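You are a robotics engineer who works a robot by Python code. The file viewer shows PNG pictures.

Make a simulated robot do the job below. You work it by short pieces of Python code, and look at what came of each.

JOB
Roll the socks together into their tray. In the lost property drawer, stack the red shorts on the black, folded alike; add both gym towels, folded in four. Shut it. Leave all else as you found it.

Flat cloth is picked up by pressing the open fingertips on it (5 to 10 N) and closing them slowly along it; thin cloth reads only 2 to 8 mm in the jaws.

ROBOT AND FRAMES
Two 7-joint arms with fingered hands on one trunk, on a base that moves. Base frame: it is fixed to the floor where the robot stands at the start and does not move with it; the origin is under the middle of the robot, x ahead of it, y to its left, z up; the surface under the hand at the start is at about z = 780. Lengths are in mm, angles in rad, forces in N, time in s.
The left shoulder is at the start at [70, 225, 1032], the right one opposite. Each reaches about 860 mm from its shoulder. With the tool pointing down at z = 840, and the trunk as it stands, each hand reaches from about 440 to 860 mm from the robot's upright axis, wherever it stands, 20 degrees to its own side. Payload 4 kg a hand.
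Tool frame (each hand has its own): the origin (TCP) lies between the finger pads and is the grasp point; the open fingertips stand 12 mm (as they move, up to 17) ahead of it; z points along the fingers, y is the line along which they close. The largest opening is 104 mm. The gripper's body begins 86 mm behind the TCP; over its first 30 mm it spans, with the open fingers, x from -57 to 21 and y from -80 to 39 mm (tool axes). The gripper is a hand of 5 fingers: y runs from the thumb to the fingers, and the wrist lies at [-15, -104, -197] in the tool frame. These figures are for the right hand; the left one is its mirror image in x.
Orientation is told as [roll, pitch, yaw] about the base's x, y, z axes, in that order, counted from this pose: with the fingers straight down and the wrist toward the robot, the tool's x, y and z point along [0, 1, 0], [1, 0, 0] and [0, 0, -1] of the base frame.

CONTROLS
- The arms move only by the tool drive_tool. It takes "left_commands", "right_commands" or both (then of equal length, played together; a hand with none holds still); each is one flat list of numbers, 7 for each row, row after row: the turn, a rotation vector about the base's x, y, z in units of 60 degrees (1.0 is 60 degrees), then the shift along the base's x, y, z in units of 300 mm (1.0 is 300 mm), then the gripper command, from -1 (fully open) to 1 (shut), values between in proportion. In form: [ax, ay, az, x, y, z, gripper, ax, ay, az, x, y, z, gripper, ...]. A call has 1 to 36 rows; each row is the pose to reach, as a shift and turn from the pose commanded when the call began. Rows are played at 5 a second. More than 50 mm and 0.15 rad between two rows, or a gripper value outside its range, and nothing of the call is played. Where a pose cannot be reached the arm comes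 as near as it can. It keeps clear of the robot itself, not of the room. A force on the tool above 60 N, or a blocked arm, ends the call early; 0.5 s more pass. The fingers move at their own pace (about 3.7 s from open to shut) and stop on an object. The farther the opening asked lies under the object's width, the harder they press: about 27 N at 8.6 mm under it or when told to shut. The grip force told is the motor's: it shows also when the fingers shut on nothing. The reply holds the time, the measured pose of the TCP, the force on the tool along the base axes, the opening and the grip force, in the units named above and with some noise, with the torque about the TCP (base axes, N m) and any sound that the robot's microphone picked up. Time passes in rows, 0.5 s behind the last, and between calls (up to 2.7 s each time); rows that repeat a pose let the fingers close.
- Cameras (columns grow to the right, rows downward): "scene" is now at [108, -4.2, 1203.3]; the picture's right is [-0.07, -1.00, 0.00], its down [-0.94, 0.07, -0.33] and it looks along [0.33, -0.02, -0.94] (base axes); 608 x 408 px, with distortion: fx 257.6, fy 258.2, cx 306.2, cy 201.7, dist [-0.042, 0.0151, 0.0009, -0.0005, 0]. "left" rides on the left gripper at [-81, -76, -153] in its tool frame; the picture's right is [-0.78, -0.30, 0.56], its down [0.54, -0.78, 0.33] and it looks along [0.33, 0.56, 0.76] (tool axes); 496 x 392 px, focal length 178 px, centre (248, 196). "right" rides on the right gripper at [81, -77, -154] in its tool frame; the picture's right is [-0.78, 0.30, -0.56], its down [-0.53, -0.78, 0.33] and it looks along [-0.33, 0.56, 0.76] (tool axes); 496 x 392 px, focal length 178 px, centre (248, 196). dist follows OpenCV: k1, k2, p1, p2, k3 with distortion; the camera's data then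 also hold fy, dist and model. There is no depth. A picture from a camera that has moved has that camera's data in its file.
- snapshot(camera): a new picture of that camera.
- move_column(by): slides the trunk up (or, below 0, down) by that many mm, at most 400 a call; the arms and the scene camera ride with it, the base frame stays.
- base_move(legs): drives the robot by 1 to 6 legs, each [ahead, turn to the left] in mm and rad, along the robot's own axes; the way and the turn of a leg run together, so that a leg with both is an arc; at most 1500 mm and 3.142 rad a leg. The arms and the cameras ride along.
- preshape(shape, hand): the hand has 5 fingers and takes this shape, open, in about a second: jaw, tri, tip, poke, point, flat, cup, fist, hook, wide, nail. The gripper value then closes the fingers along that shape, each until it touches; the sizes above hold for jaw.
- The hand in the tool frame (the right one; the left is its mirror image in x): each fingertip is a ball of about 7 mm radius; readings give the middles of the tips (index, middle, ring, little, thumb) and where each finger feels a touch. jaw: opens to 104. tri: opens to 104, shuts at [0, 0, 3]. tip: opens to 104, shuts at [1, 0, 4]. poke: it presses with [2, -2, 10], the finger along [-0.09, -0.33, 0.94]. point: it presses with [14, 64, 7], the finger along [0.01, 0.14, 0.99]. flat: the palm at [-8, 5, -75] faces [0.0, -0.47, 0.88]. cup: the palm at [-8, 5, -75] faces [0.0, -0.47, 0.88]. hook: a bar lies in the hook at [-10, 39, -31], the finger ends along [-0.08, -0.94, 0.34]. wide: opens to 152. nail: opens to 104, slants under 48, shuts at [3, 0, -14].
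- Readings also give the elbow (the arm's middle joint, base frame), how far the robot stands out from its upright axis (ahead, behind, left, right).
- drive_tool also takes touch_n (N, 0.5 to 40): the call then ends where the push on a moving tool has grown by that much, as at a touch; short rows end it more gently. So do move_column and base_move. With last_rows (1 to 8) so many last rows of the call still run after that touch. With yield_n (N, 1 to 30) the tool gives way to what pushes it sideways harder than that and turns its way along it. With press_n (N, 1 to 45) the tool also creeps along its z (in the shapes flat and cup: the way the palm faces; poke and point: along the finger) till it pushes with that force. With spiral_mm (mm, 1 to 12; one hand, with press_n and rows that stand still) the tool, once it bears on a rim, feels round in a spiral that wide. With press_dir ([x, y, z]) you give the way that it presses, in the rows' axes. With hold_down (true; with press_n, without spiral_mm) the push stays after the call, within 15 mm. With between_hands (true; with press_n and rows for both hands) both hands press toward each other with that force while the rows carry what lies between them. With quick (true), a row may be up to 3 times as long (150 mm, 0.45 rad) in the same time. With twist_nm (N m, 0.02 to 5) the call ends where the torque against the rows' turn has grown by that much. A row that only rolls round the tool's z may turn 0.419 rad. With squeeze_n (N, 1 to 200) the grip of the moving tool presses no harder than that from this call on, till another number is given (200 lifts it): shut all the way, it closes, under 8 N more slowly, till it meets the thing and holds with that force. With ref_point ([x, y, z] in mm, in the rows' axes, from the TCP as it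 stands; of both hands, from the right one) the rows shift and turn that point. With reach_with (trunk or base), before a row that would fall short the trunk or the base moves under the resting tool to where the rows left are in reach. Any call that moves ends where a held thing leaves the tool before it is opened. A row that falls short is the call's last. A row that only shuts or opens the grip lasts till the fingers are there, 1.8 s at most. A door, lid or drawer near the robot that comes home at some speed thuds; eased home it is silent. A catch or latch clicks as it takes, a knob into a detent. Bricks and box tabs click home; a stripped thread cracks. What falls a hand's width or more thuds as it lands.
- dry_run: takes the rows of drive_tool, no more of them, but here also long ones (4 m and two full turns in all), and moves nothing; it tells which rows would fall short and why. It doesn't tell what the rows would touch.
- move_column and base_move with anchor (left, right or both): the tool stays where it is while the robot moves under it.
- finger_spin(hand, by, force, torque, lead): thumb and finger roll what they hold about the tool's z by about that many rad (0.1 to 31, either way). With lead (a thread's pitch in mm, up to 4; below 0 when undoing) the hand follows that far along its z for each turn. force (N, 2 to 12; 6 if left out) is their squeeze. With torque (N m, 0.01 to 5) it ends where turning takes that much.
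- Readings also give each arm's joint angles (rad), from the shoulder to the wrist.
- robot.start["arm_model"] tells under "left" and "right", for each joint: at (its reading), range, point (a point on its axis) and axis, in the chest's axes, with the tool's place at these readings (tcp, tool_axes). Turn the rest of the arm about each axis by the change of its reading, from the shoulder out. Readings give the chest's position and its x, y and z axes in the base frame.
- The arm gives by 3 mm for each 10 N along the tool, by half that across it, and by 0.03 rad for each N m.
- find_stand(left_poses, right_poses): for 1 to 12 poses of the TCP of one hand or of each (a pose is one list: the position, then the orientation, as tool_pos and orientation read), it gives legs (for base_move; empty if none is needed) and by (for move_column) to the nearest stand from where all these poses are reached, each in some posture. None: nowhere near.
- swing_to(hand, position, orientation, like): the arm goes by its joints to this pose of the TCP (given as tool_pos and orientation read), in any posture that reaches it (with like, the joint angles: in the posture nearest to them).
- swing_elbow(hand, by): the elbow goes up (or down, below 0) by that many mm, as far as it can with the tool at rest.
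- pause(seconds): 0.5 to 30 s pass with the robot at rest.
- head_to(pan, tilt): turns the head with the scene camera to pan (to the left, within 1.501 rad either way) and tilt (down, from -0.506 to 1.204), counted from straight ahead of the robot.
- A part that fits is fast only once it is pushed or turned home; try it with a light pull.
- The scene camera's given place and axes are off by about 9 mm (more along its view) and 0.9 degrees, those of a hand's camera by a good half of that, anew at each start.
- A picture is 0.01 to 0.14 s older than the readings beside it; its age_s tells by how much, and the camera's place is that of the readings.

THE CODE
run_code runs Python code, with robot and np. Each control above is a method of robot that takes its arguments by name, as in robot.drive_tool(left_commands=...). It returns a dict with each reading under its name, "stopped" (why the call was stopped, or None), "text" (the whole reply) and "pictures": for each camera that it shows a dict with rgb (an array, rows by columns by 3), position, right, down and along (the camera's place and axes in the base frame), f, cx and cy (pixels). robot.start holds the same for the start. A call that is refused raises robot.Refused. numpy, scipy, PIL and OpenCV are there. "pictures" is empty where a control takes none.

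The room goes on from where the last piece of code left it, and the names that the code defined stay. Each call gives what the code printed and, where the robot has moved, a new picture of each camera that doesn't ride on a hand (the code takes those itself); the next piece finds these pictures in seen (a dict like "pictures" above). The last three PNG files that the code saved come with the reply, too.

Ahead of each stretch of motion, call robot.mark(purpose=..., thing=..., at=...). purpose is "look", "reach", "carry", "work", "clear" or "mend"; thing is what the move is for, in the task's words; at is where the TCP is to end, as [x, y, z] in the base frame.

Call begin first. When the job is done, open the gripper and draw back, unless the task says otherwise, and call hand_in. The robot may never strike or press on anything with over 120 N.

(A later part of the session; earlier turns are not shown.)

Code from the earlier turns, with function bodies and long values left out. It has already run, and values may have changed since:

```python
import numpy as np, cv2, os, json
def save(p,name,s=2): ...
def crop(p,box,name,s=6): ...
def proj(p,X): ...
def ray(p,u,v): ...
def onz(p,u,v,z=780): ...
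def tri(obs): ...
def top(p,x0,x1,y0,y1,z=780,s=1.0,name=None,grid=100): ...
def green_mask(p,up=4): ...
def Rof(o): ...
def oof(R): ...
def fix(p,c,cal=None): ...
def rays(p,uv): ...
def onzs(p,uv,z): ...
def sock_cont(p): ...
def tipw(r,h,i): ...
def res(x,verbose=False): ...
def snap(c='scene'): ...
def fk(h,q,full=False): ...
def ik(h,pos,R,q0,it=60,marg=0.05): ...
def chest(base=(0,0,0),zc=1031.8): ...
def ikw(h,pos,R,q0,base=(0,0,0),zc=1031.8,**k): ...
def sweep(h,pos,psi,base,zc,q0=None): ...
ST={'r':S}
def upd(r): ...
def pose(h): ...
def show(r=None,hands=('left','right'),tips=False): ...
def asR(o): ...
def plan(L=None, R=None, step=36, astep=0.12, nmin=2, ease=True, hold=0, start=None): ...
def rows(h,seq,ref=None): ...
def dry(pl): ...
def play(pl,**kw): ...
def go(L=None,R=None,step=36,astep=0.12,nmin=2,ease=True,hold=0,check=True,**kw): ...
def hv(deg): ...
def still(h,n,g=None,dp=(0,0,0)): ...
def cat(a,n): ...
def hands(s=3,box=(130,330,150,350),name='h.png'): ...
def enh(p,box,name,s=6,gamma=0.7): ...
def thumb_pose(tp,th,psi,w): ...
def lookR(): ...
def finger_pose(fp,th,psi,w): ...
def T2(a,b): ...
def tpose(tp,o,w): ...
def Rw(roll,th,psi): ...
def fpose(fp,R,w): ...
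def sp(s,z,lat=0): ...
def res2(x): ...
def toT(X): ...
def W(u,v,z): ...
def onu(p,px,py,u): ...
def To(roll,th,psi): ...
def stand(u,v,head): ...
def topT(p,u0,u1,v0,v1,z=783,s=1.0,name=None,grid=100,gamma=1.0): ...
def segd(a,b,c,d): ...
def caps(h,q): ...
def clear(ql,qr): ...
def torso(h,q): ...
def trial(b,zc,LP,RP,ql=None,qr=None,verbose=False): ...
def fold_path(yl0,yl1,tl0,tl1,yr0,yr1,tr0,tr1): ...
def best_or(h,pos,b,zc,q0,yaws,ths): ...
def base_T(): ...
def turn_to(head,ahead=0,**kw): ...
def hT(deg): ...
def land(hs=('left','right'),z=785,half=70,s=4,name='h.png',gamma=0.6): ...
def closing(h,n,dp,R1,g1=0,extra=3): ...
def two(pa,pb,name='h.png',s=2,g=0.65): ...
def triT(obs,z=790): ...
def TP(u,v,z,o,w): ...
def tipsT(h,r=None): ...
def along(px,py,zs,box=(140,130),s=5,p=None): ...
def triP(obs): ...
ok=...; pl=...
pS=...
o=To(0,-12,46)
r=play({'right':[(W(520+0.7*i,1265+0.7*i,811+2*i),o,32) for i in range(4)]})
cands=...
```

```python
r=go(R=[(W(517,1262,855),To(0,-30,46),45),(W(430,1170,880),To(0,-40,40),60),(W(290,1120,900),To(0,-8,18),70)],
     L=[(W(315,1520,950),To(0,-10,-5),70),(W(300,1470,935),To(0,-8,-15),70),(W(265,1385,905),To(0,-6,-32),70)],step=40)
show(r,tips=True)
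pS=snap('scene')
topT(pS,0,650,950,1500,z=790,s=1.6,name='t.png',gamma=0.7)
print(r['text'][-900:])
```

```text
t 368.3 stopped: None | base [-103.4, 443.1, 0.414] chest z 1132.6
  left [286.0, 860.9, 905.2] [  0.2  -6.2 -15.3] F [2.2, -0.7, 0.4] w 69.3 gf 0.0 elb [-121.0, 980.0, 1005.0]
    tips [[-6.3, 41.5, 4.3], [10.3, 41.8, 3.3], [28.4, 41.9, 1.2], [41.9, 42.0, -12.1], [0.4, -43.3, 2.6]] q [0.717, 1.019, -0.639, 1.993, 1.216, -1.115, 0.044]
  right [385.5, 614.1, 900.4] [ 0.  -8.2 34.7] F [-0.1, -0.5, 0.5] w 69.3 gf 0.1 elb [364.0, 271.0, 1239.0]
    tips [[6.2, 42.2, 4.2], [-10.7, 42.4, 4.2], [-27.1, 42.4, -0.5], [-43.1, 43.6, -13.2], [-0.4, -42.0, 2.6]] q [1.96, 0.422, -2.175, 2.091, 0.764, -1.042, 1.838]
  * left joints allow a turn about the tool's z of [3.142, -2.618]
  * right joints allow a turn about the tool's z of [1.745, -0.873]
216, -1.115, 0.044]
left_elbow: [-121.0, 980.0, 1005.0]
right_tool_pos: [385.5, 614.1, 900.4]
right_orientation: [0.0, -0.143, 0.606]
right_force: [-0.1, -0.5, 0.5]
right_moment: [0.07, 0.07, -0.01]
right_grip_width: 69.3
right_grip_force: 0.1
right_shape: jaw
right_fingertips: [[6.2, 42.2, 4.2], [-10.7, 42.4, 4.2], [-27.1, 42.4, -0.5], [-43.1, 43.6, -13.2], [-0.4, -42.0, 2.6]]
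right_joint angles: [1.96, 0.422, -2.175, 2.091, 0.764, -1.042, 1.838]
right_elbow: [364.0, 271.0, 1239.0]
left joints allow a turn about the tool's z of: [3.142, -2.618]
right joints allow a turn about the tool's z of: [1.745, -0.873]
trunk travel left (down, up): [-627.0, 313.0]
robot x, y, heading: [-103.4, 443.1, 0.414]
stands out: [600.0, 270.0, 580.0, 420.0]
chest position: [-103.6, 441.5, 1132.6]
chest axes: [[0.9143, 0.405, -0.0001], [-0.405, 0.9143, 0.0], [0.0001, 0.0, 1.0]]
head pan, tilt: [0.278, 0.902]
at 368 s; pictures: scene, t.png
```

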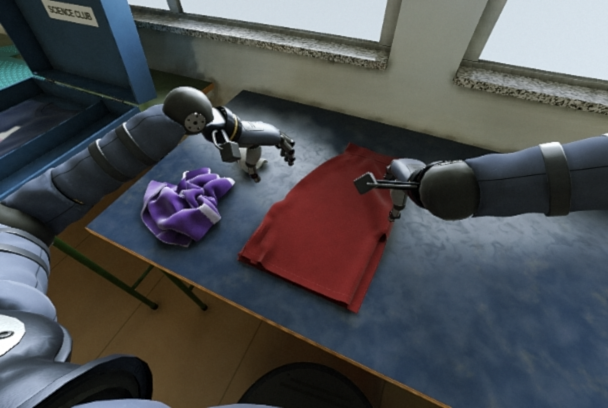

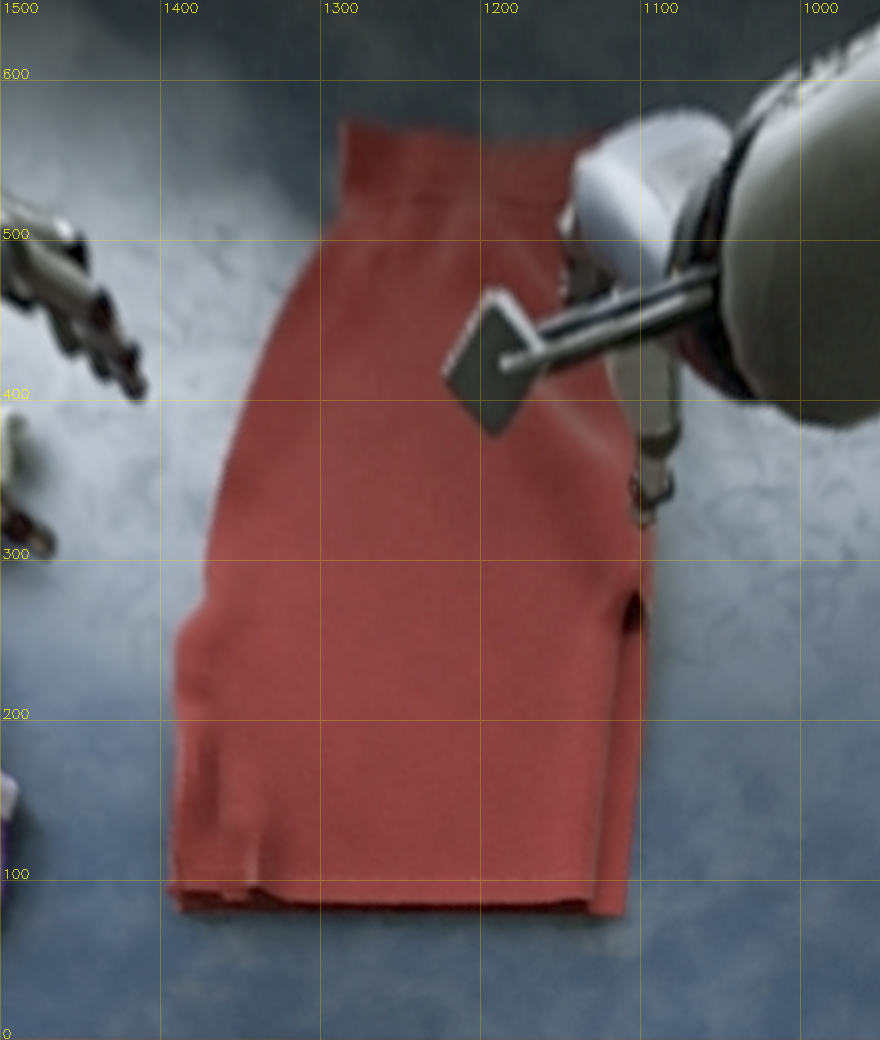

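```python
def hemplan(yr,yl,u0=140):
    R=[(W(u0+10,1168,835),To(0,-3,yr),70),(W(u0,1172,797),To(0,-1.5,yr),70),(W(u0+26,1184,793),To(0,-5,yr),70),(W(190,1184,850),To(0,-5,yr),70),(W(300,1178,905),To(0,-5,yr),70),(W(410,1172,812),To(0,-8,yr),70)]
    L=[(W(u0+10,1350,835),To(0,-3,yl),70),(W(u0,1345,797),To(0,-1.5,yl),70),(W(u0+26,1334,793),To(0,-5,yl),70),(W(190,1334,850),To(0,-5,yl),70),(W(300,1328,905),To(0,-5,yl),70),(W(410,1322,812),To(0,-8,yl),70)]
    return plan(L=L,R=R,step=45)
for yr,yl in [(25,-25),(35,-15),(30,-20),(40,-10)]:
    pl=hemplan(yr,yl); print(yr,yl,dry(pl))
```

```text
25 -25 (True, 15, ['every row is in reach'])
35 -15 (True, 15, ['every row is in reach'])
30 -20 (True, 15, ['every row is in reach'])
40 -10 (True, 15, ['every row is in reach'])
at 368 s; pictures: scene
```

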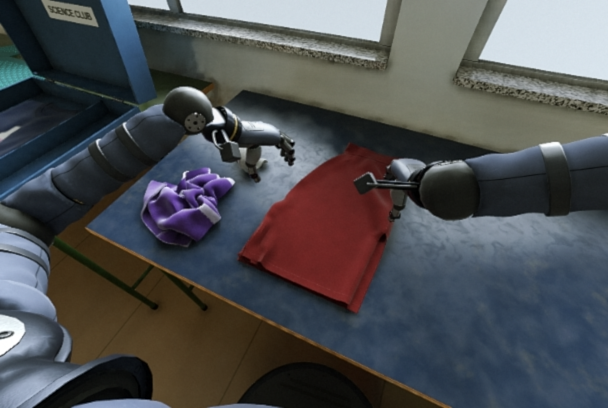

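```python
robot.mark(purpose="reach",thing="hems of the red shorts",at=[float(a) for a in W(141,1160,795)])
yr,yl=16,-16
Rr=[(W(160,1157,845),To(0,-3,yr),70),(W(142,1160,803),To(0,-1.5,yr),70)]
Ll=[(W(158,1358,845),To(0,-3,yl),70),(W(144,1355,803),To(0,-1.5,yl),70)]
pl=plan(L=Ll+[(W(171,1347,793),To(0,-5,yl),70)],R=Rr+[(W(169,1168,793),To(0,-5,yr),70)],step=36); print(dry(pl))
r=go(L=Ll,R=Rr,step=34); show(r)
print(tipsT('left')); print(tipsT('right'))
hands(4,(130,330,150,350))
```

```text
(True, 8, ['every row is in reach'])
t 370.4 stopped: None | base [-103.4, 443.1, 0.414] chest z 1131.7
  left [178.2, 799.5, 803.6] [-0.1 -1.5  0.4] F [0.7, -0.5, 2.8] w 69.3 gf 0.1 elb [-200.0, 970.0, 998.0]
  right [231.8, 611.8, 803.9] [ 0.2 -1.4 32.7] F [-0.8, -1.3, 0.9] w 69.3 gf 0.1 elb [370.0, 347.0, 1102.0]
  * left joints allow a turn about the tool's z of [4.014, -1.047]
  * right joints allow a turn about the tool's z of [1.222, -1.571]
[[182.3, 1338.2, 800.4], [187.2, 1354.1, 801.4], [192.3, 1371.5, 803.4], [195.8, 1384.5, 816.7], [102.7, 1368.4, 799.9]]
[[180.7, 1178.4, 800.7], [185.6, 1162.2, 800.7], [190.9, 1145.8, 804.4], [195.3, 1131.3, 818.0], [101.6, 1148.7, 800.3]]
at 370 s; pictures: scene, h.png
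```

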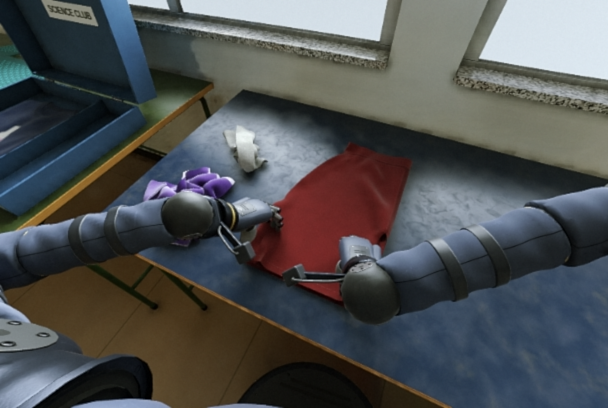

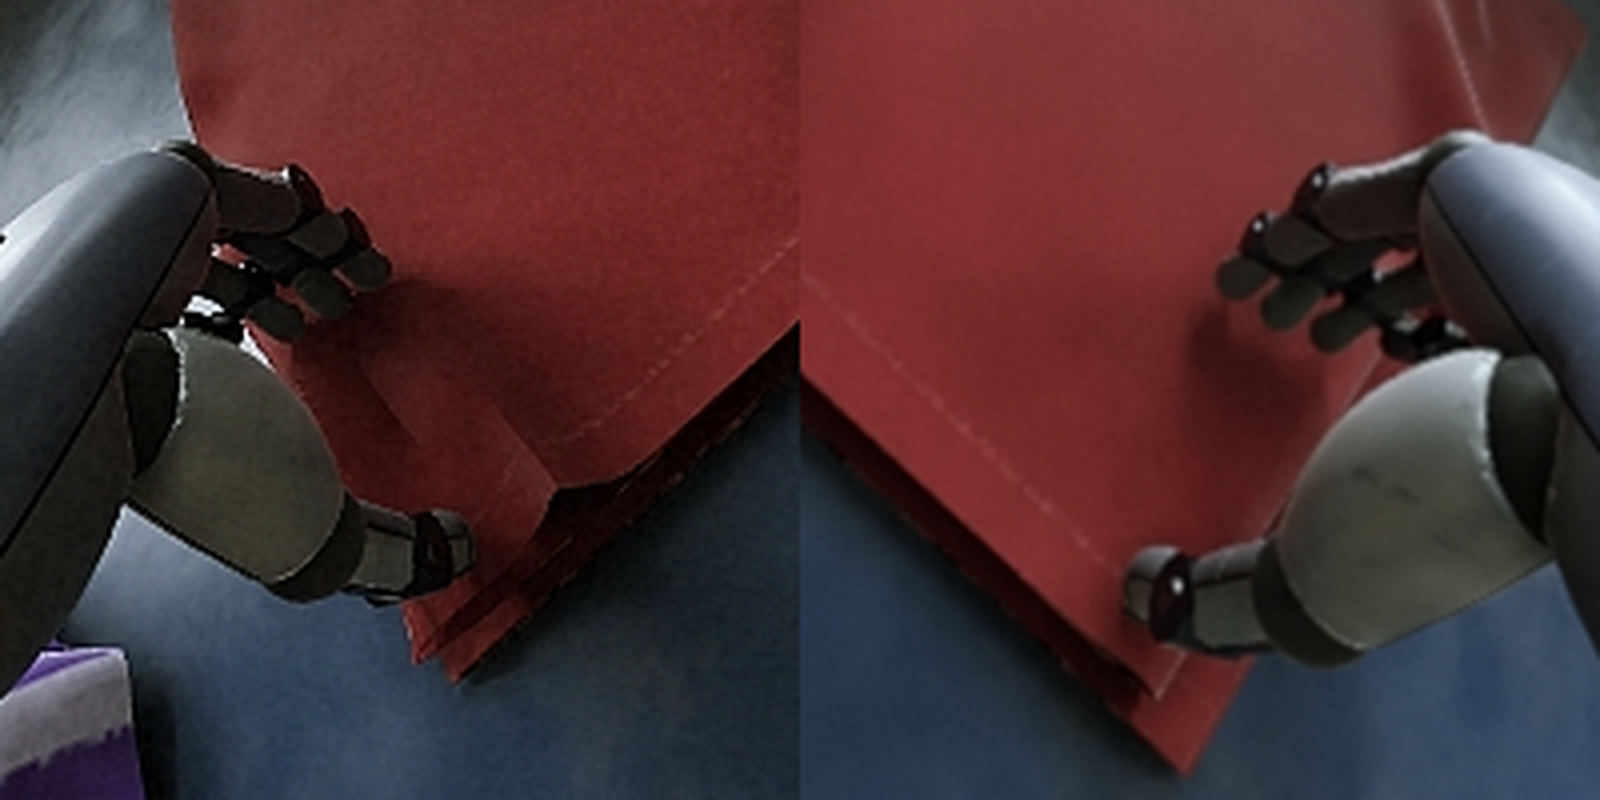

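```python
robot.mark(purpose="work",thing="fold the red shorts crosswise",at=[float(a) for a in W(410,1165,812)])
r=go(L=[(W(143,1355,794.5),To(0,-1.5,yl),70)],R=[(W(141,1160,794.5),To(0,-1.5,yr),70)],step=5); show(r)
r=play({'left':still('left',3,70),'right':still('right',3,70)},press_n=8); show(r)
r=play({'left':closing('left',15,28*hT(yl),To(0,-5,yl)),'right':closing('right',15,28*hT(yr),To(0,-5,yr))},press_n=8,squeeze_n=15); show(r,tips=True)
hands(4,(130,330,150,350))
```

```text
t 371.7 stopped: None | base [-103.4, 443.1, 0.414] chest z 1131.8
  left [177.6, 798.4, 795.8] [-0.1 -1.4  0.9] F [0.8, 0.2, 6.0] w 69.0 gf 0.0 elb [-201.0, 967.0, 993.0]
  right [231.8, 611.6, 795.6] [-0.2 -1.3 32.8] F [-1.2, 0.8, 7.4] w 69.6 gf 0.1 elb [369.0, 349.0, 1096.0]
  * left joints allow a turn about the tool's z of [4.014, -1.047]
  * right joints allow a turn about the tool's z of [1.222, -1.571]
t 372.8 stopped: None | base [-103.4, 443.1, 0.414] chest z 1131.7
  left [177.8, 798.2, 795.8] [ 0.  -1.4  0.8] F [1.1, 0.2, 8.0] w 71.0 gf 0.0 elb [-200.0, 967.0, 993.0]
  right [231.9, 611.7, 795.7] [-0.2 -1.3 32.7] F [-1.1, 1.2, 7.1] w 70.5 gf 0.1 elb [369.0, 349.0, 1096.0]
  * left_mean force [1.06, 0.27, 7.39]
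  * right_mean force [-1.26, 0.96, 7.25]
  * left joints allow a turn about the tool's z of [4.014, -1.047]
  * right joints allow a turn about the tool's z of [1.222, -1.571]
t 376.9 stopped: None | base [-103.4, 443.1, 0.414] chest z 1131.8
  left [205.4, 797.6, 794.1] [ 0.2 -5.2  0.4] F [-0.3, -0.1, 8.4] w 14.5 gf 15.3 elb [-188.0, 960.0, 974.0]
    tips [[-6.3, 13.1, 2.8], [11.8, 14.3, 2.8], [28.5, 12.2, 0.8], [42.8, 12.9, -11.5], [-1.8, -5.8, 0.3]] q [0.291, 1.073, -0.719, 2.307, 0.534, -1.019, 0.672]
  right [254.2, 626.0, 793.4] [ 0.  -5.2 32.6] F [-2.0, -2.1, 7.3] w 16.8 gf 15.4 elb [369.0, 347.0, 1093.0]
    tips [[5.9, 14.3, 3.2], [-10.7, 13.4, 1.1], [-27.2, 11.6, 1.8], [-42.4, 13.0, -11.8], [1.7, -4.9, -0.1]] q [1.48, 0.213, -2.04, 2.149, 0.515, -1.501, 2.023]
  * left_mean force [-0.45, -0.59, 8.51]
  * right_mean force [-2.44, -2.17, 6.93]
  * left joints allow a turn about the tool's z of [4.014, -1.222]
  * right joints allow a turn about the tool's z of [1.222, -3.665]
at 377 s; pictures: scene, h.png
```

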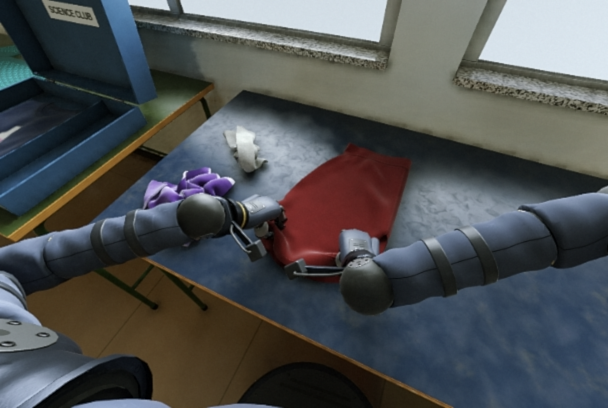

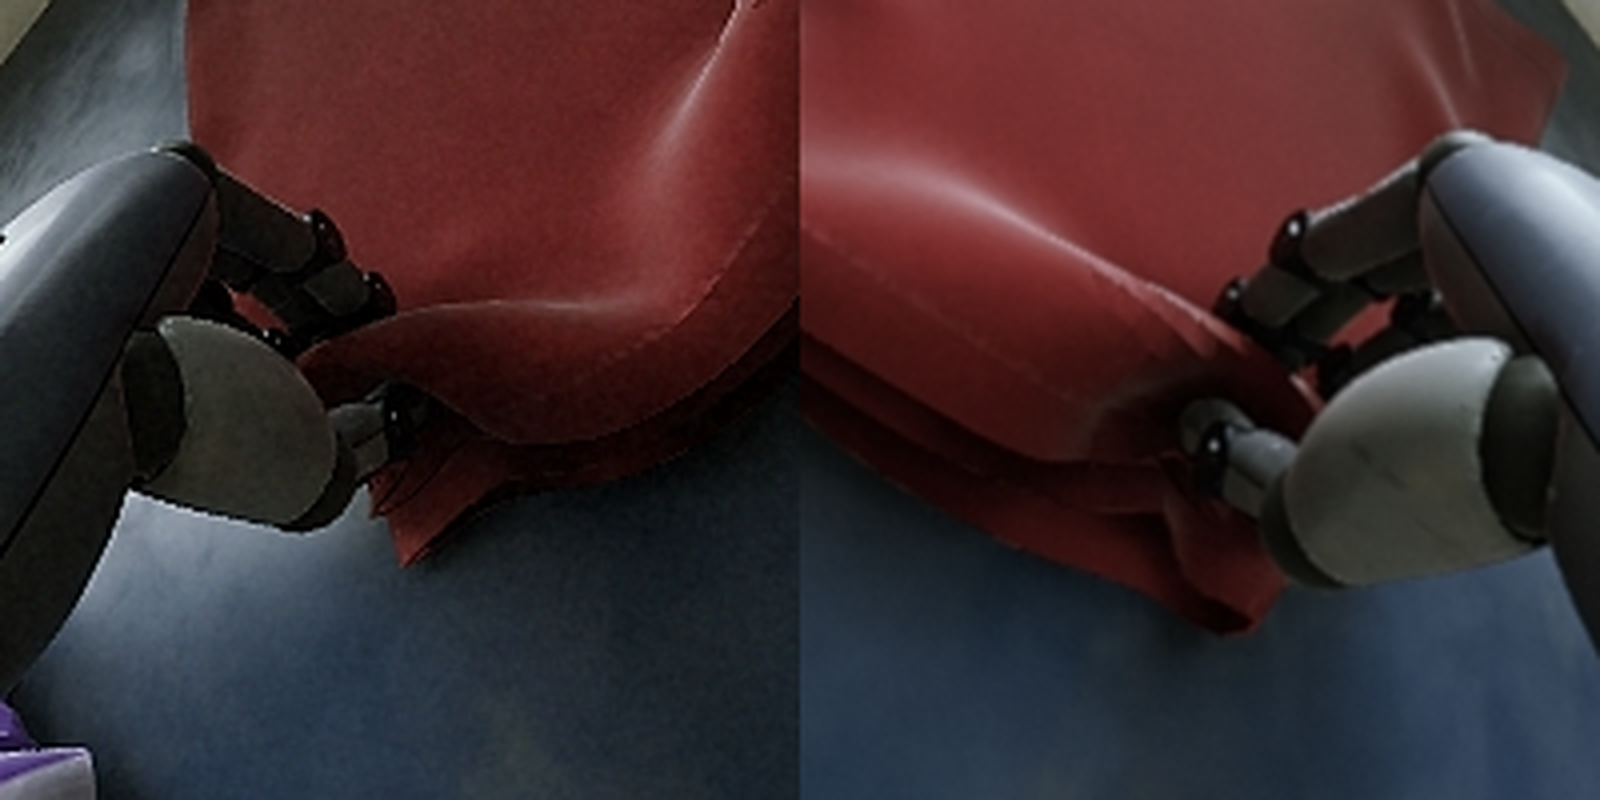

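```python
r=go(L=[(W(176,1348,835),To(0,-5,yl),0),(W(215,1349,885),To(0,-5,yl),0),(W(280,1349,908),To(0,-5,yl),0)],
     R=[(W(174,1166,835),To(0,-5,yr),0),(W(213,1164,885),To(0,-5,yr),0),(W(278,1164,908),To(0,-5,yr),0)],step=22); show(r)
pR=snap('right'); pL=snap('left'); two(pL,pR)
pS=snap('scene'); enh(pS,(200,110,450,330),'s.png',4,0.65)
```

```text
t 379.5 stopped: None | base [-103.4, 443.1, 0.414] chest z 1132.2
  left [310.5, 832.4, 904.1] [-0.2 -4.6  0.8] F [0.6, -1.8, -0.6] w 10.4 gf 15.3 elb [-74.0, 963.0, 979.0]
  right [363.4, 654.0, 904.7] [-0.1 -4.9 32.5] F [-1.7, 0.0, -0.3] w 13.6 gf 14.9 elb [378.0, 296.0, 1171.0]
  * left joints allow a turn about the tool's z of [3.491, -1.047]
  * right joints allow a turn about the tool's z of [1.745, -1.047]
at 380 s; pictures: scene, h.png, s.png
```

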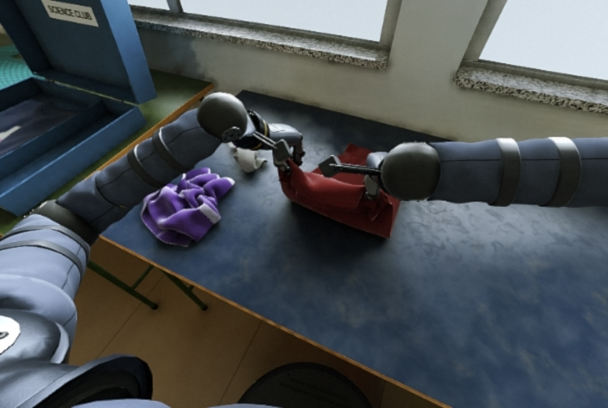

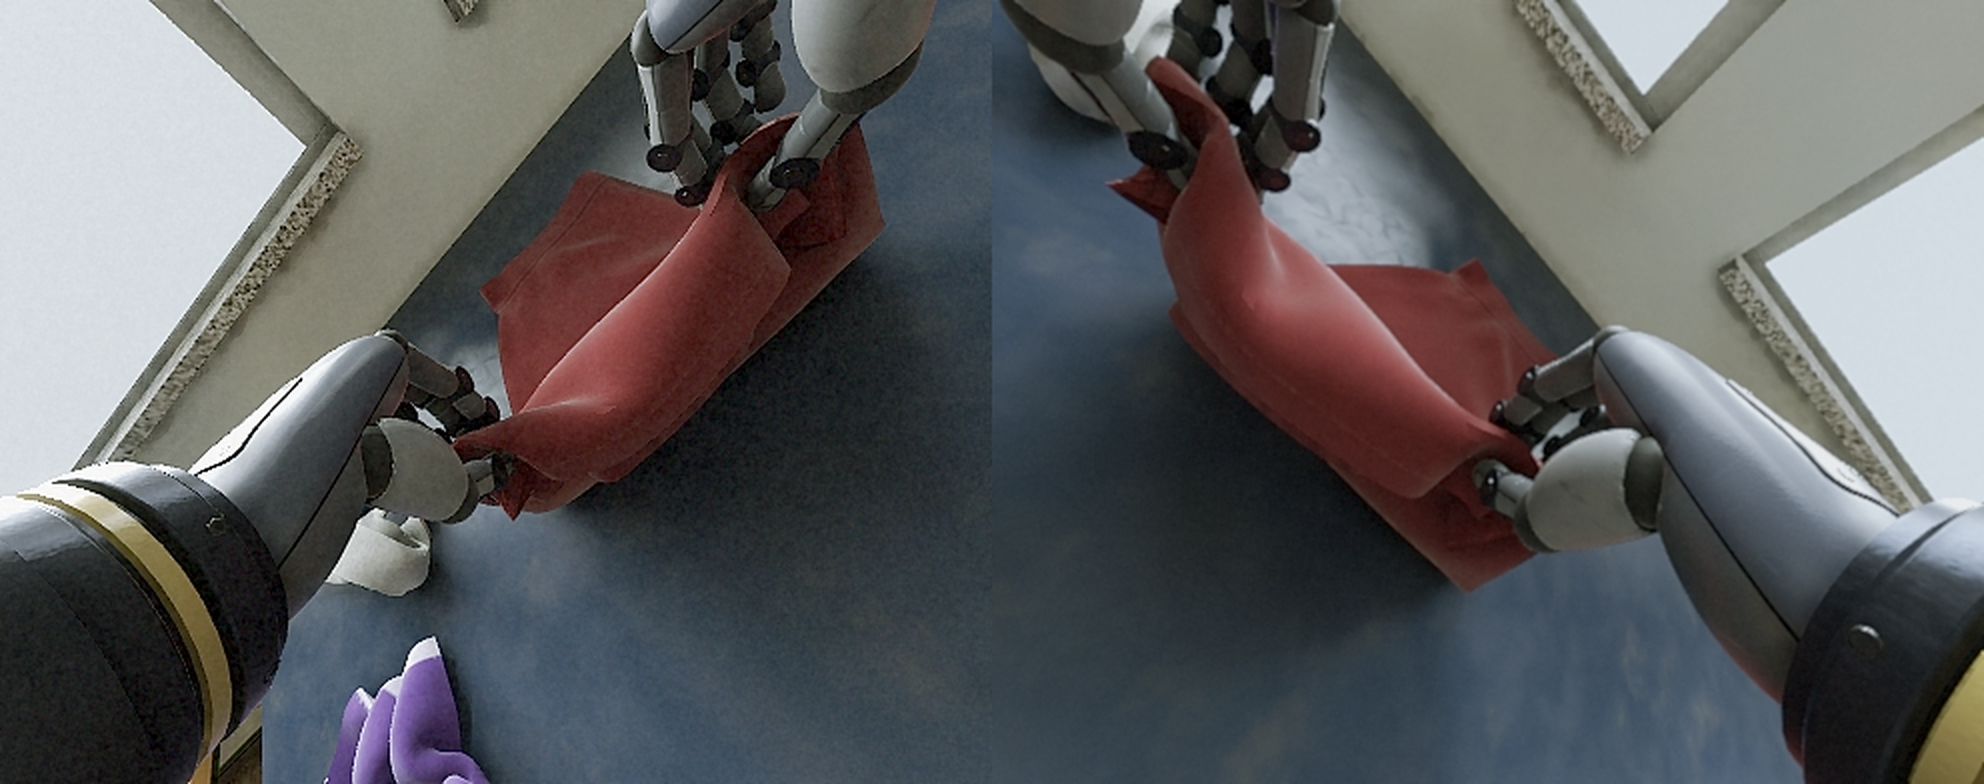

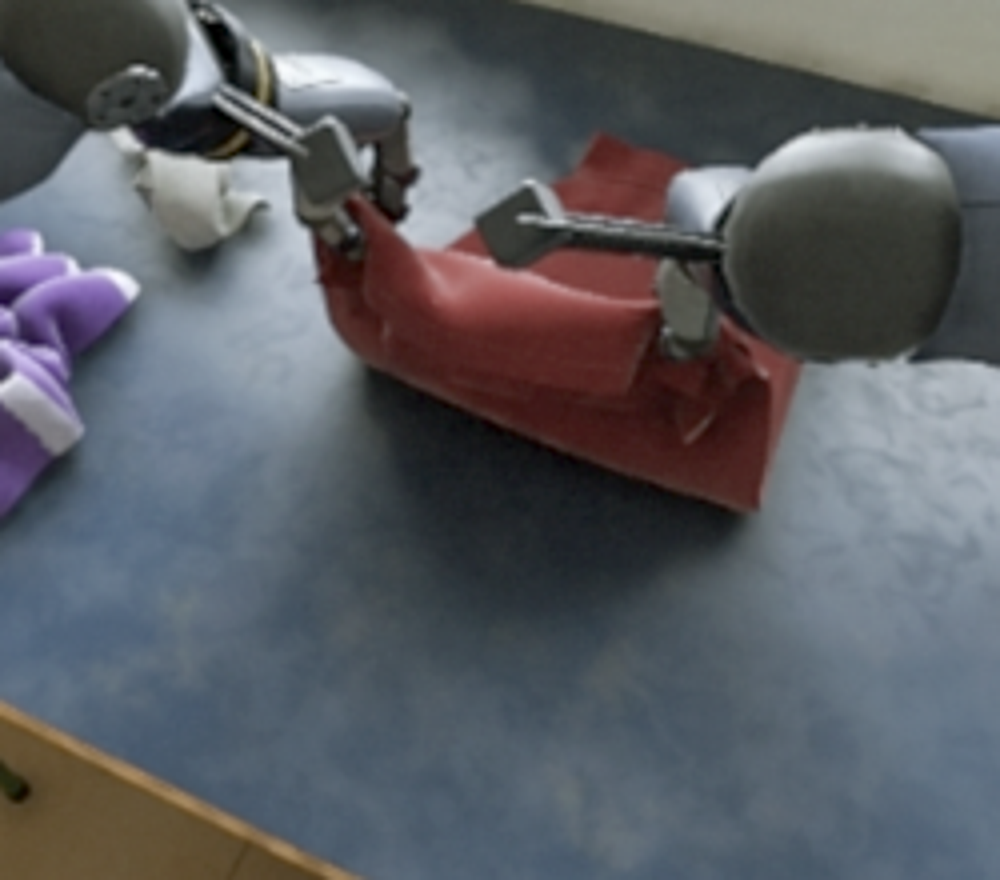

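```python
r=go(L=[(W(345,1348,890),To(0,0,yl),0),(W(392,1347,850),To(0,4,yl),0),(W(408,1346,814),To(0,6,yl),0)],
     R=[(W(343,1162,890),To(0,0,yr),0),(W(390,1161,850),To(0,4,yr),0),(W(406,1160,814),To(0,6,yr),0)],step=22); show(r)
pR=snap('right'); pL=snap('left'); two(pL,pR)
pS=snap('scene'); topT(pS,150,650,1000,1500,z=790,s=2,name='t.png',gamma=0.7)
```

```text
t 382.0 stopped: None | base [-103.4, 443.1, 0.414] chest z 1135.1
  left [433.8, 865.3, 814.0] [-0.3  6.   0.4] F [1.6, -2.5, 2.7] w 9.9 gf 15.2 elb [45.0, 904.0, 973.0]
  right [484.9, 686.6, 814.2] [ 0.1  5.9 32.7] F [-1.5, 1.5, 2.5] w 13.6 gf 14.9 elb [373.0, 337.0, 1115.0]
  * left joints allow a turn about the tool's z of [1.047, -1.92]
  * right joints allow a turn about the tool's z of [1.396, -1.571]
at 382 s; pictures: scene, h.png, t.png
```

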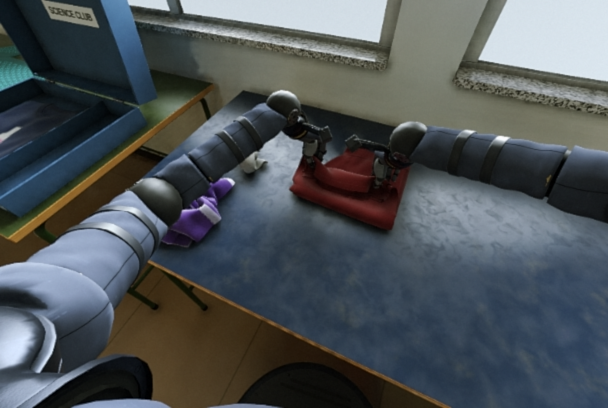

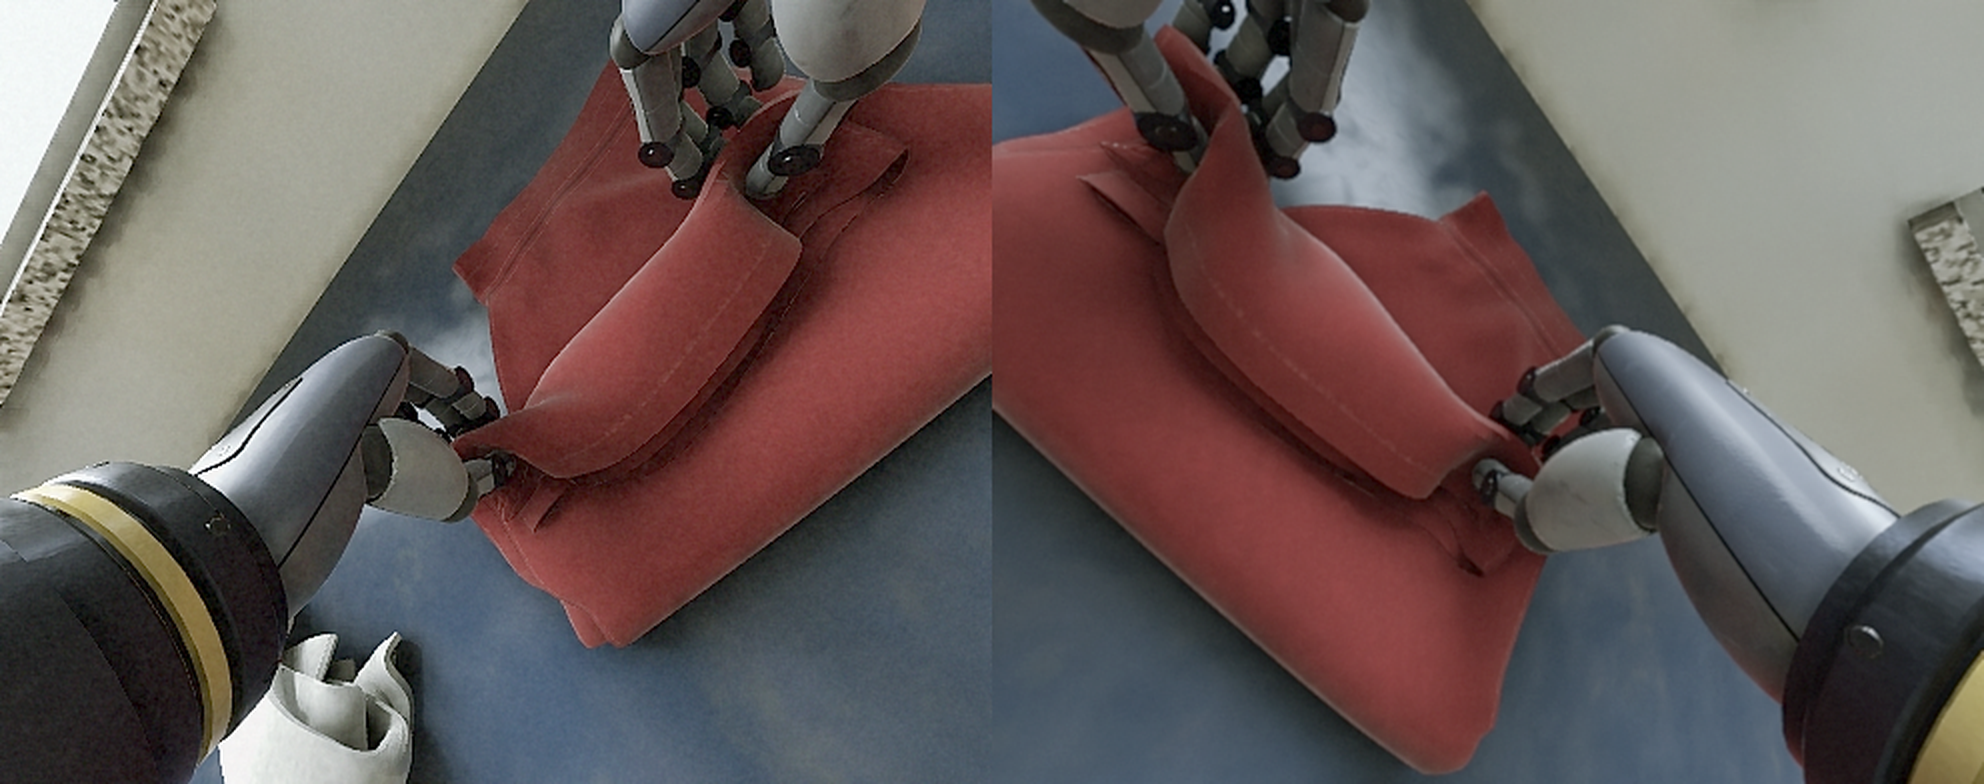

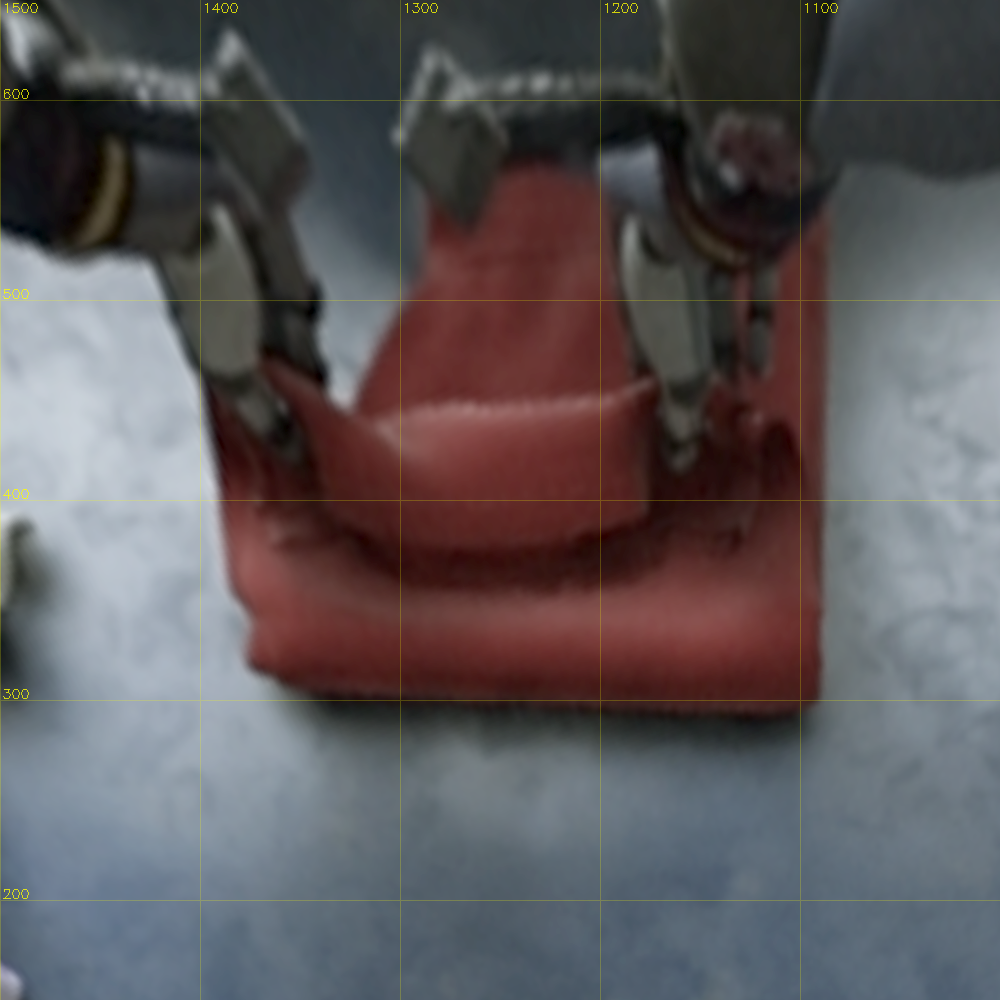

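```python
tl=toT(tipw(ST['r'],'left',4)); tr=toT(tipw(ST['r'],'right',4)); print(tl,tr)
def fpL(u,v,z,o,w):
    return TP(u,v,z,o,w)
SL=[];SR=[]
for i,w in enumerate((20,26,32,38,44,50)):
    pit=6-14*(i+1)/6
    SL.append(TP(tl[0]+1.5*i,tl[1],811,To(0,pit,yl),w)); SR.append(TP(tr[0]+1.5*i,tr[1],811,To(0,pit,yr),w))
for du,z in ((20,810),(34,809),(48,809),(62,809),(76,810),(88,813),(98,822),(102,842)):
    SL.append(TP(tl[0]+du,tl[1],z,To(0,-10,yl),56)); SR.append(TP(tr[0]+du,tr[1],z,To(0,-10,yr),56))
pl={'left':SL,'right':SR}; ok=dry(pl); print(ok)
if ok[0]:
    r=play(pl); show(r)
    pR=snap('right'); pL=snap('left'); two(pL,pR)
    pS=snap('scene'); topT(pS,150,650,1000,1500,z=790,s=2,name='t.png',gamma=0.7)
```

```text
[ 402.45505314 1345.1459596   813.62946238] [ 399.46786166 1160.93196109  815.09992615]
(True, 14, ['every row is in reach'])
t 385.5 stopped: None | base [-103.4, 443.1, 0.414] chest z 1132.6
  left [562.0, 892.2, 850.2] [  0.1 -10.1   0.9] F [-0.1, -1.6, 1.1] w 54.2 gf 0.0 elb [117.0, 857.0, 1011.0]
  right [605.0, 733.5, 850.5] [ 0.  -9.9 32.8] F [-0.5, -1.6, 0.7] w 54.2 gf 0.2 elb [360.0, 380.0, 1107.0]
  * left joints allow a turn about the tool's z of [0.349, -1.222]
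  * right joints allow a turn about the tool's z of [0.873, -0.349]
at 385 s; pictures: scene, h.png, t.png
```

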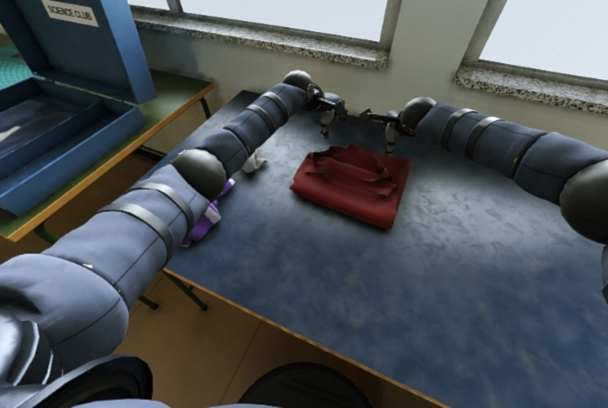

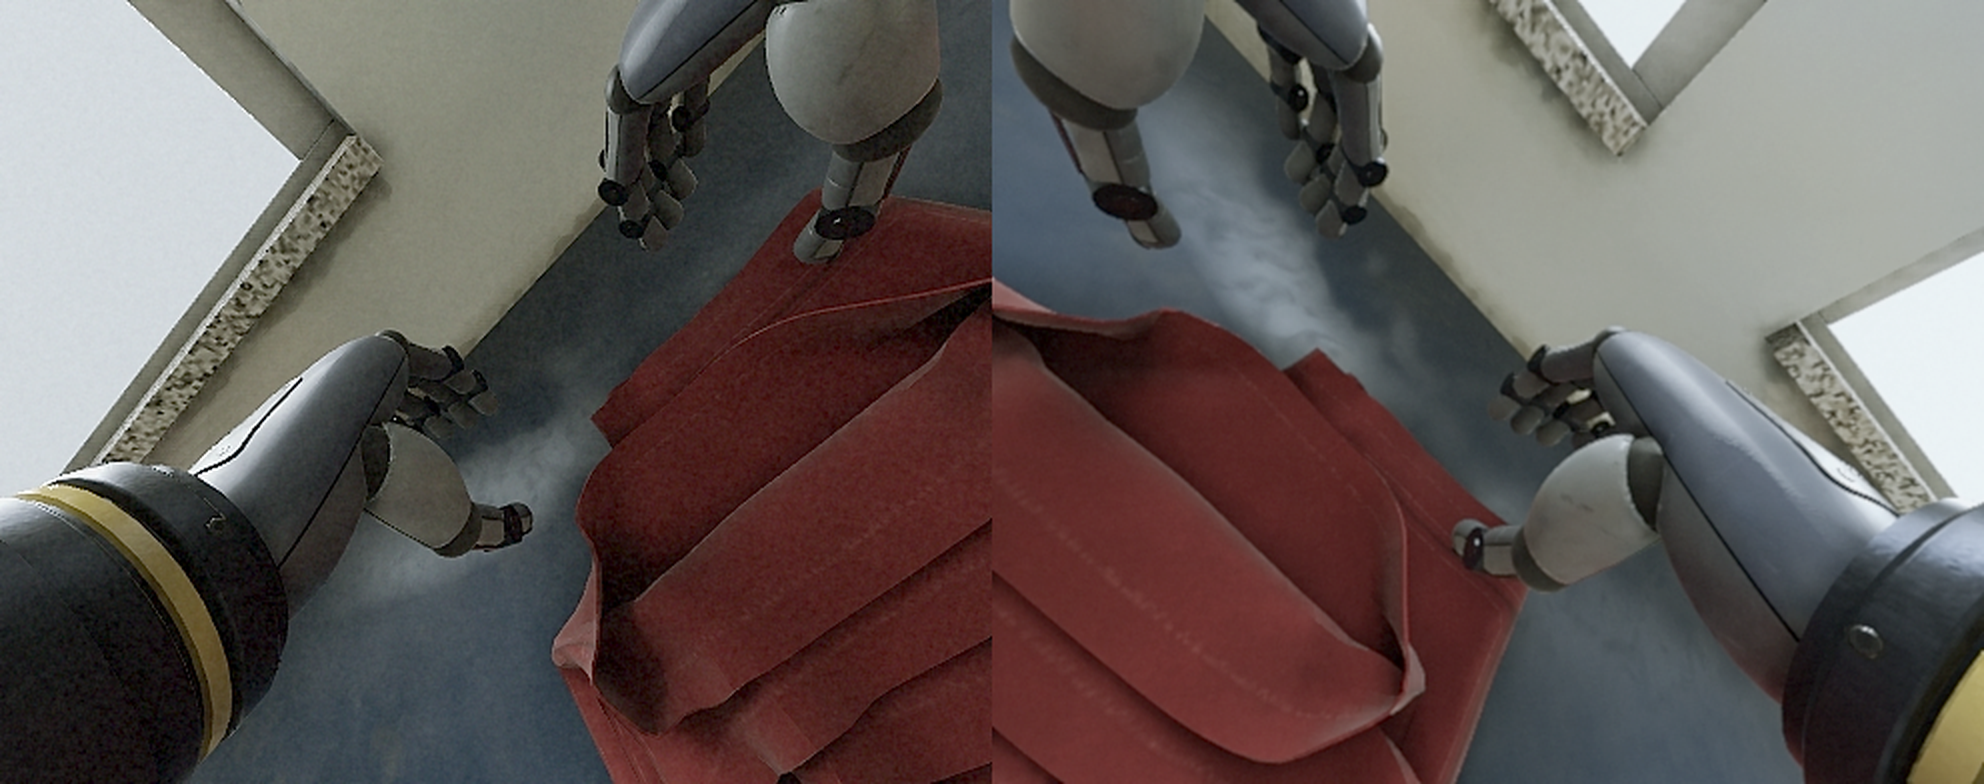

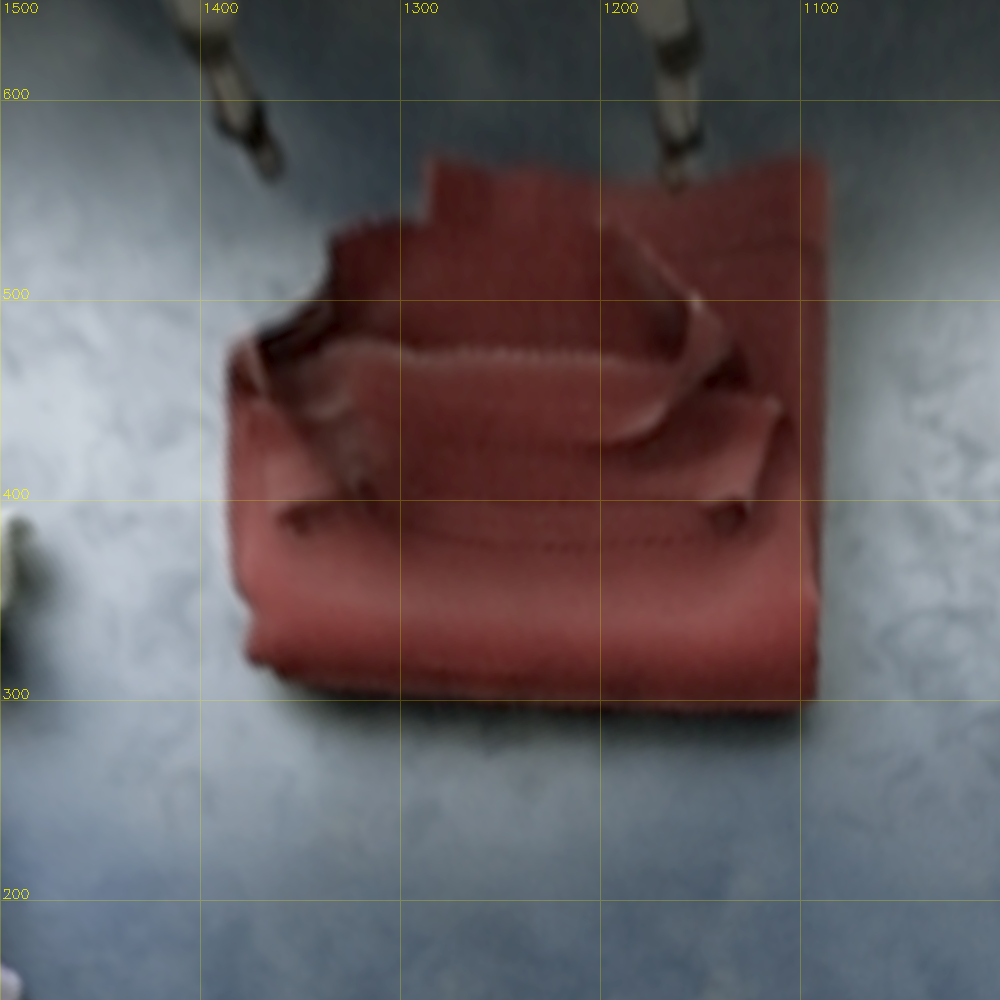

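```python
def emu(S,h,zc):
    # maps a table-frame pose meant for stand S, heading h, chest zc onto the present stand
    bu,bv,bh=base_T(); czn=ST['r']['chest position'][2] if 'chest position' in ST['r'] else 1132
    def f(u,v,z,o,w):
        a=np.radians(bh-h); d=np.array([u-S[0],v-S[1]])
        d=np.array([[np.cos(a),-np.sin(a)],[np.sin(a),np.cos(a)]])@d
        return (W(bu+d[0],bv+d[1],z-zc+czn),To(o[0],o[1],o[2]+bh-h),w)
    return f
print([k for k in ST['r'].keys()])
def test_drop(S,h,zc,yR,yL,pR=(-10,0),pL=(-10,0),verbose=True):
    f=emu(S,h,zc)
    R=[(W(340,1135,900),To(0,-10,35),20),(W(300,1135,1080),To(0,-15,35),20),f(-75,759,950,(0,pR[0],yR),20),f(-200,759,800,(0,pR[1],yR),20),f(-335,759,682,(0,pR[1],yR),20)]
    L=[(W(340,1335,900),To(0,-10,-10),20),(W(300,1335,1080),To(0,-15,-10),20),f(-75,559,950,(0,pL[0],yL),20),f(-200,559,800,(0,pL[1],yL),20),f(-335,559,682,(0,pL[1],yL),20)]
    pl=plan(L=L,R=R,step=60,astep=0.3,ease=False)
    ok=dry(pl)
    if verbose: print(S,h,zc,yR,yL,ok)
    return ok
for S,h,yR,yL in [((-235,1200),-80,-115,-155),((-235,1170),-80,-115,-155),((-235,1200),-90,-120,-165),((-235,1200),-70,-110,-150),((-235,1200),-80,-130,-165)]:
    try: test_drop(S,h,1000,yR,yL)
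    except Exception as e: print('err',e)
```

```text
['stopped', 'text', 'time_s', 'left_tool_pos', 'left_orientation', 'left_force', 'left_moment', 'left_grip_width', 'left_grip_force', 'left_shape', 'left_fingertips', 'left_joint angles', 'left_elbow', 'right_tool_pos', 'right_orientation', 'right_force', 'right_moment', 'right_grip_width', 'right_grip_force', 'right_shape', 'right_fingertips', 'right_joint angles', 'right_elbow', "left joints allow a turn about the tool's z of", "right joints allow a turn about the tool's z of", 'trunk travel left (down, up)', 'robot x, y, heading', 'stands out', 'chest position', 'chest axes', 'head pan, tilt', 'pictures']
(-235, 1200) -80 1000 -115 -155 (True, 37, ['every row is in reach'])
(-235, 1170) -80 1000 -115 -155 (True, 37, ['every row is in reach'])
(-235, 1200) -90 1000 -120 -165 (False, 36, ["right hand would fall short: row 23 (row 23: the arm would meet the robot's body; short by 5.0 mm and 0.07 rad; another posture of the arm reaches the last pose; with reach_with the robot looks for a place from which the rows are in reach)"])
(-235, 1200) -70 1000 -110 -150 (False, 35, ["left hand would fall short: row 32, 33, 34, 35 (row 32: the arm would meet the robot's body; short by 19.0 mm and 0.0 rad; no clear posture reaches the last pose from here; it does with the base 200.0 mm ahead and 0.0 to the left; it does with the tool turned by [-0.105, -0.506, 0.0] rad about the base axes; with reach_with the robot looks for a place from which the rows are in reach)"])
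(-235, 1200) -80 1000 -130 -165 (False, 39, ["left hand would fall short: row 35, 36 (row 35: the arm would meet the robot's body; short by 6.0 mm and 0.0 rad; no clear posture reaches the last pose from here; it does with the base 200.0 mm ahead and 0.0 to the left; it does with the tool turned by [-0.14, -0.506, 0.0] rad about the base axes; with reach_with the robot looks for a place from which the rows are in reach)"])
at 385 s; pictures: scene
```

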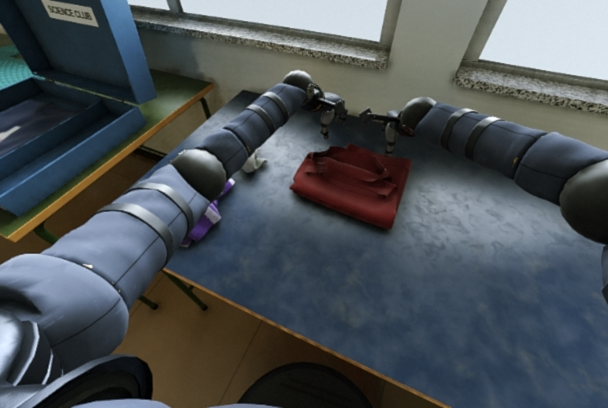

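```python
def test_drop(S,h,zc,yR,yL,pR=0,pL=0):
    f=emu(S,h,zc)
    R=[(W(340,1140,900),To(0,-10,22),20),(W(300,1140,1030),To(0,-10,22),20),f(-70,752,885,(0,pR,yR),20),f(-180,752,770,(0,pR,yR),20),f(-285,752,690,(0,pR,yR),20)]
    L=[(W(340,1335,900),To(0,-10,-5),20),(W(300,1335,1030),To(0,-10,-5),20),f(-70,557,885,(0,pL,yL),20),f(-180,557,770,(0,pL,yL),20),f(-285,557,690,(0,pL,yL),20)]
    pl=plan(L=L,R=R,step=60,astep=0.3,ease=False)
    ok=dry(pl)
    print(S,h,zc,yR,yL,pR,pL,ok[0],ok[1],ok[2][0][:110])
    return ok
for S in [(-235,1170),(-235,1120)]:
  for h in (-85,-92):
    for yR,yL,pR,pL in [(-135,-168,10,0),(-140,-172,20,5),(-130,-165,10,0)]:
        try: test_drop(S,h,1030,yR,yL,pR,pL)
        except Exception as e: print('err',e)
```

```text
(-235, 1170) -85 1030 -135 -168 10 0 True 34 every row is in reach
(-235, 1170) -85 1030 -140 -172 20 5 True 34 every row is in reach
(-235, 1170) -85 1030 -130 -165 10 0 True 33 every row is in reach
(-235, 1170) -92 1030 -135 -168 10 0 True 32 every row is in reach
(-235, 1170) -92 1030 -140 -172 20 5 True 33 every row is in reach
(-235, 1170) -92 1030 -130 -165 10 0 True 30 every row is in reach
(-235, 1120) -85 1030 -135 -168 10 0 True 34 every row is in reach
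(-235, 1120) -85 1030 -140 -172 20 5 True 34 every row is in reach
(-235, 1120) -85 1030 -130 -165 10 0 True 33 every row is in reach
(-235, 1120) -92 1030 -135 -168 10 0 True 29 every row is in reach
(-235, 1120) -92 1030 -140 -172 20 5 True 31 every row is in reach
(-235, 1120) -92 1030 -130 -165 10 0 True 28 every row is in reach
at 385 s; pictures: scene
```

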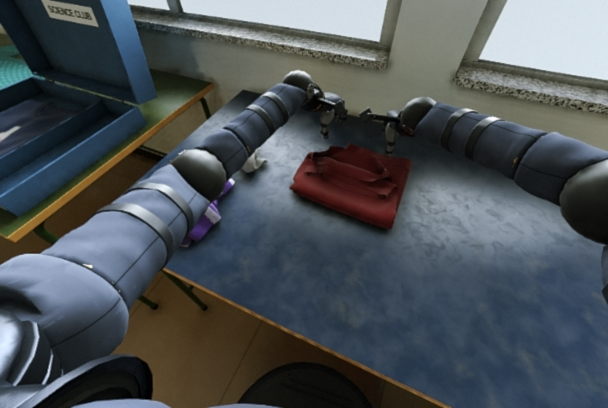

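```python
yr,yl=22,-3
robot.mark(purpose="reach",thing="cross fold of the red shorts",at=[float(a) for a in W(312,1138,797)])
r=go(L=[(W(430,1336,880),To(0,-8,-10),58),(W(326,1333,845),To(0,-6,yl),58)],
     R=[(W(425,1150,880),To(0,-8,19),58),(W(312,1138,845),To(0,-6,yr),58)],step=34); show(r)
pR=snap('right'); pL=snap('left'); pS=snap('scene')
topT(pL,250,560,1060,1420,z=803,s=2.5,name='t.png',gamma=0.6,grid=50)
topT(pR,250,560,1060,1420,z=803,s=2.5,name='t2.png',gamma=0.6,grid=50)
two(pL,pR)
```

```text
t 387.7 stopped: None | base [-103.4, 443.1, 0.414] chest z 1132.9
  left [358.7, 830.5, 845.2] [ 0.3 -6.2 13.6] F [1.6, -0.4, 0.9] w 57.1 gf 0.0 elb [-41.0, 932.0, 945.0]
  right [401.5, 638.1, 845.1] [ 0.  -6.  38.2] F [-0.1, -1.4, 1.4] w 56.5 gf 0.0 elb [382.0, 265.0, 1135.0]
Traceback (most recent call last):
  File "code132", line 4, in <module>
    R=[(W(425,1150,880),To(0,-8,19),58),(W(312,1138,845),To(0,-6,yr),58)],step=34); show(r)
                                                                                    ~~~~^^^
  File "code9", line 16, in show
    known=set(S.keys())
              ^^^^^^
AttributeError: 'tuple' object has no attribute 'keys'
at 388 s; pictures: scene
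```

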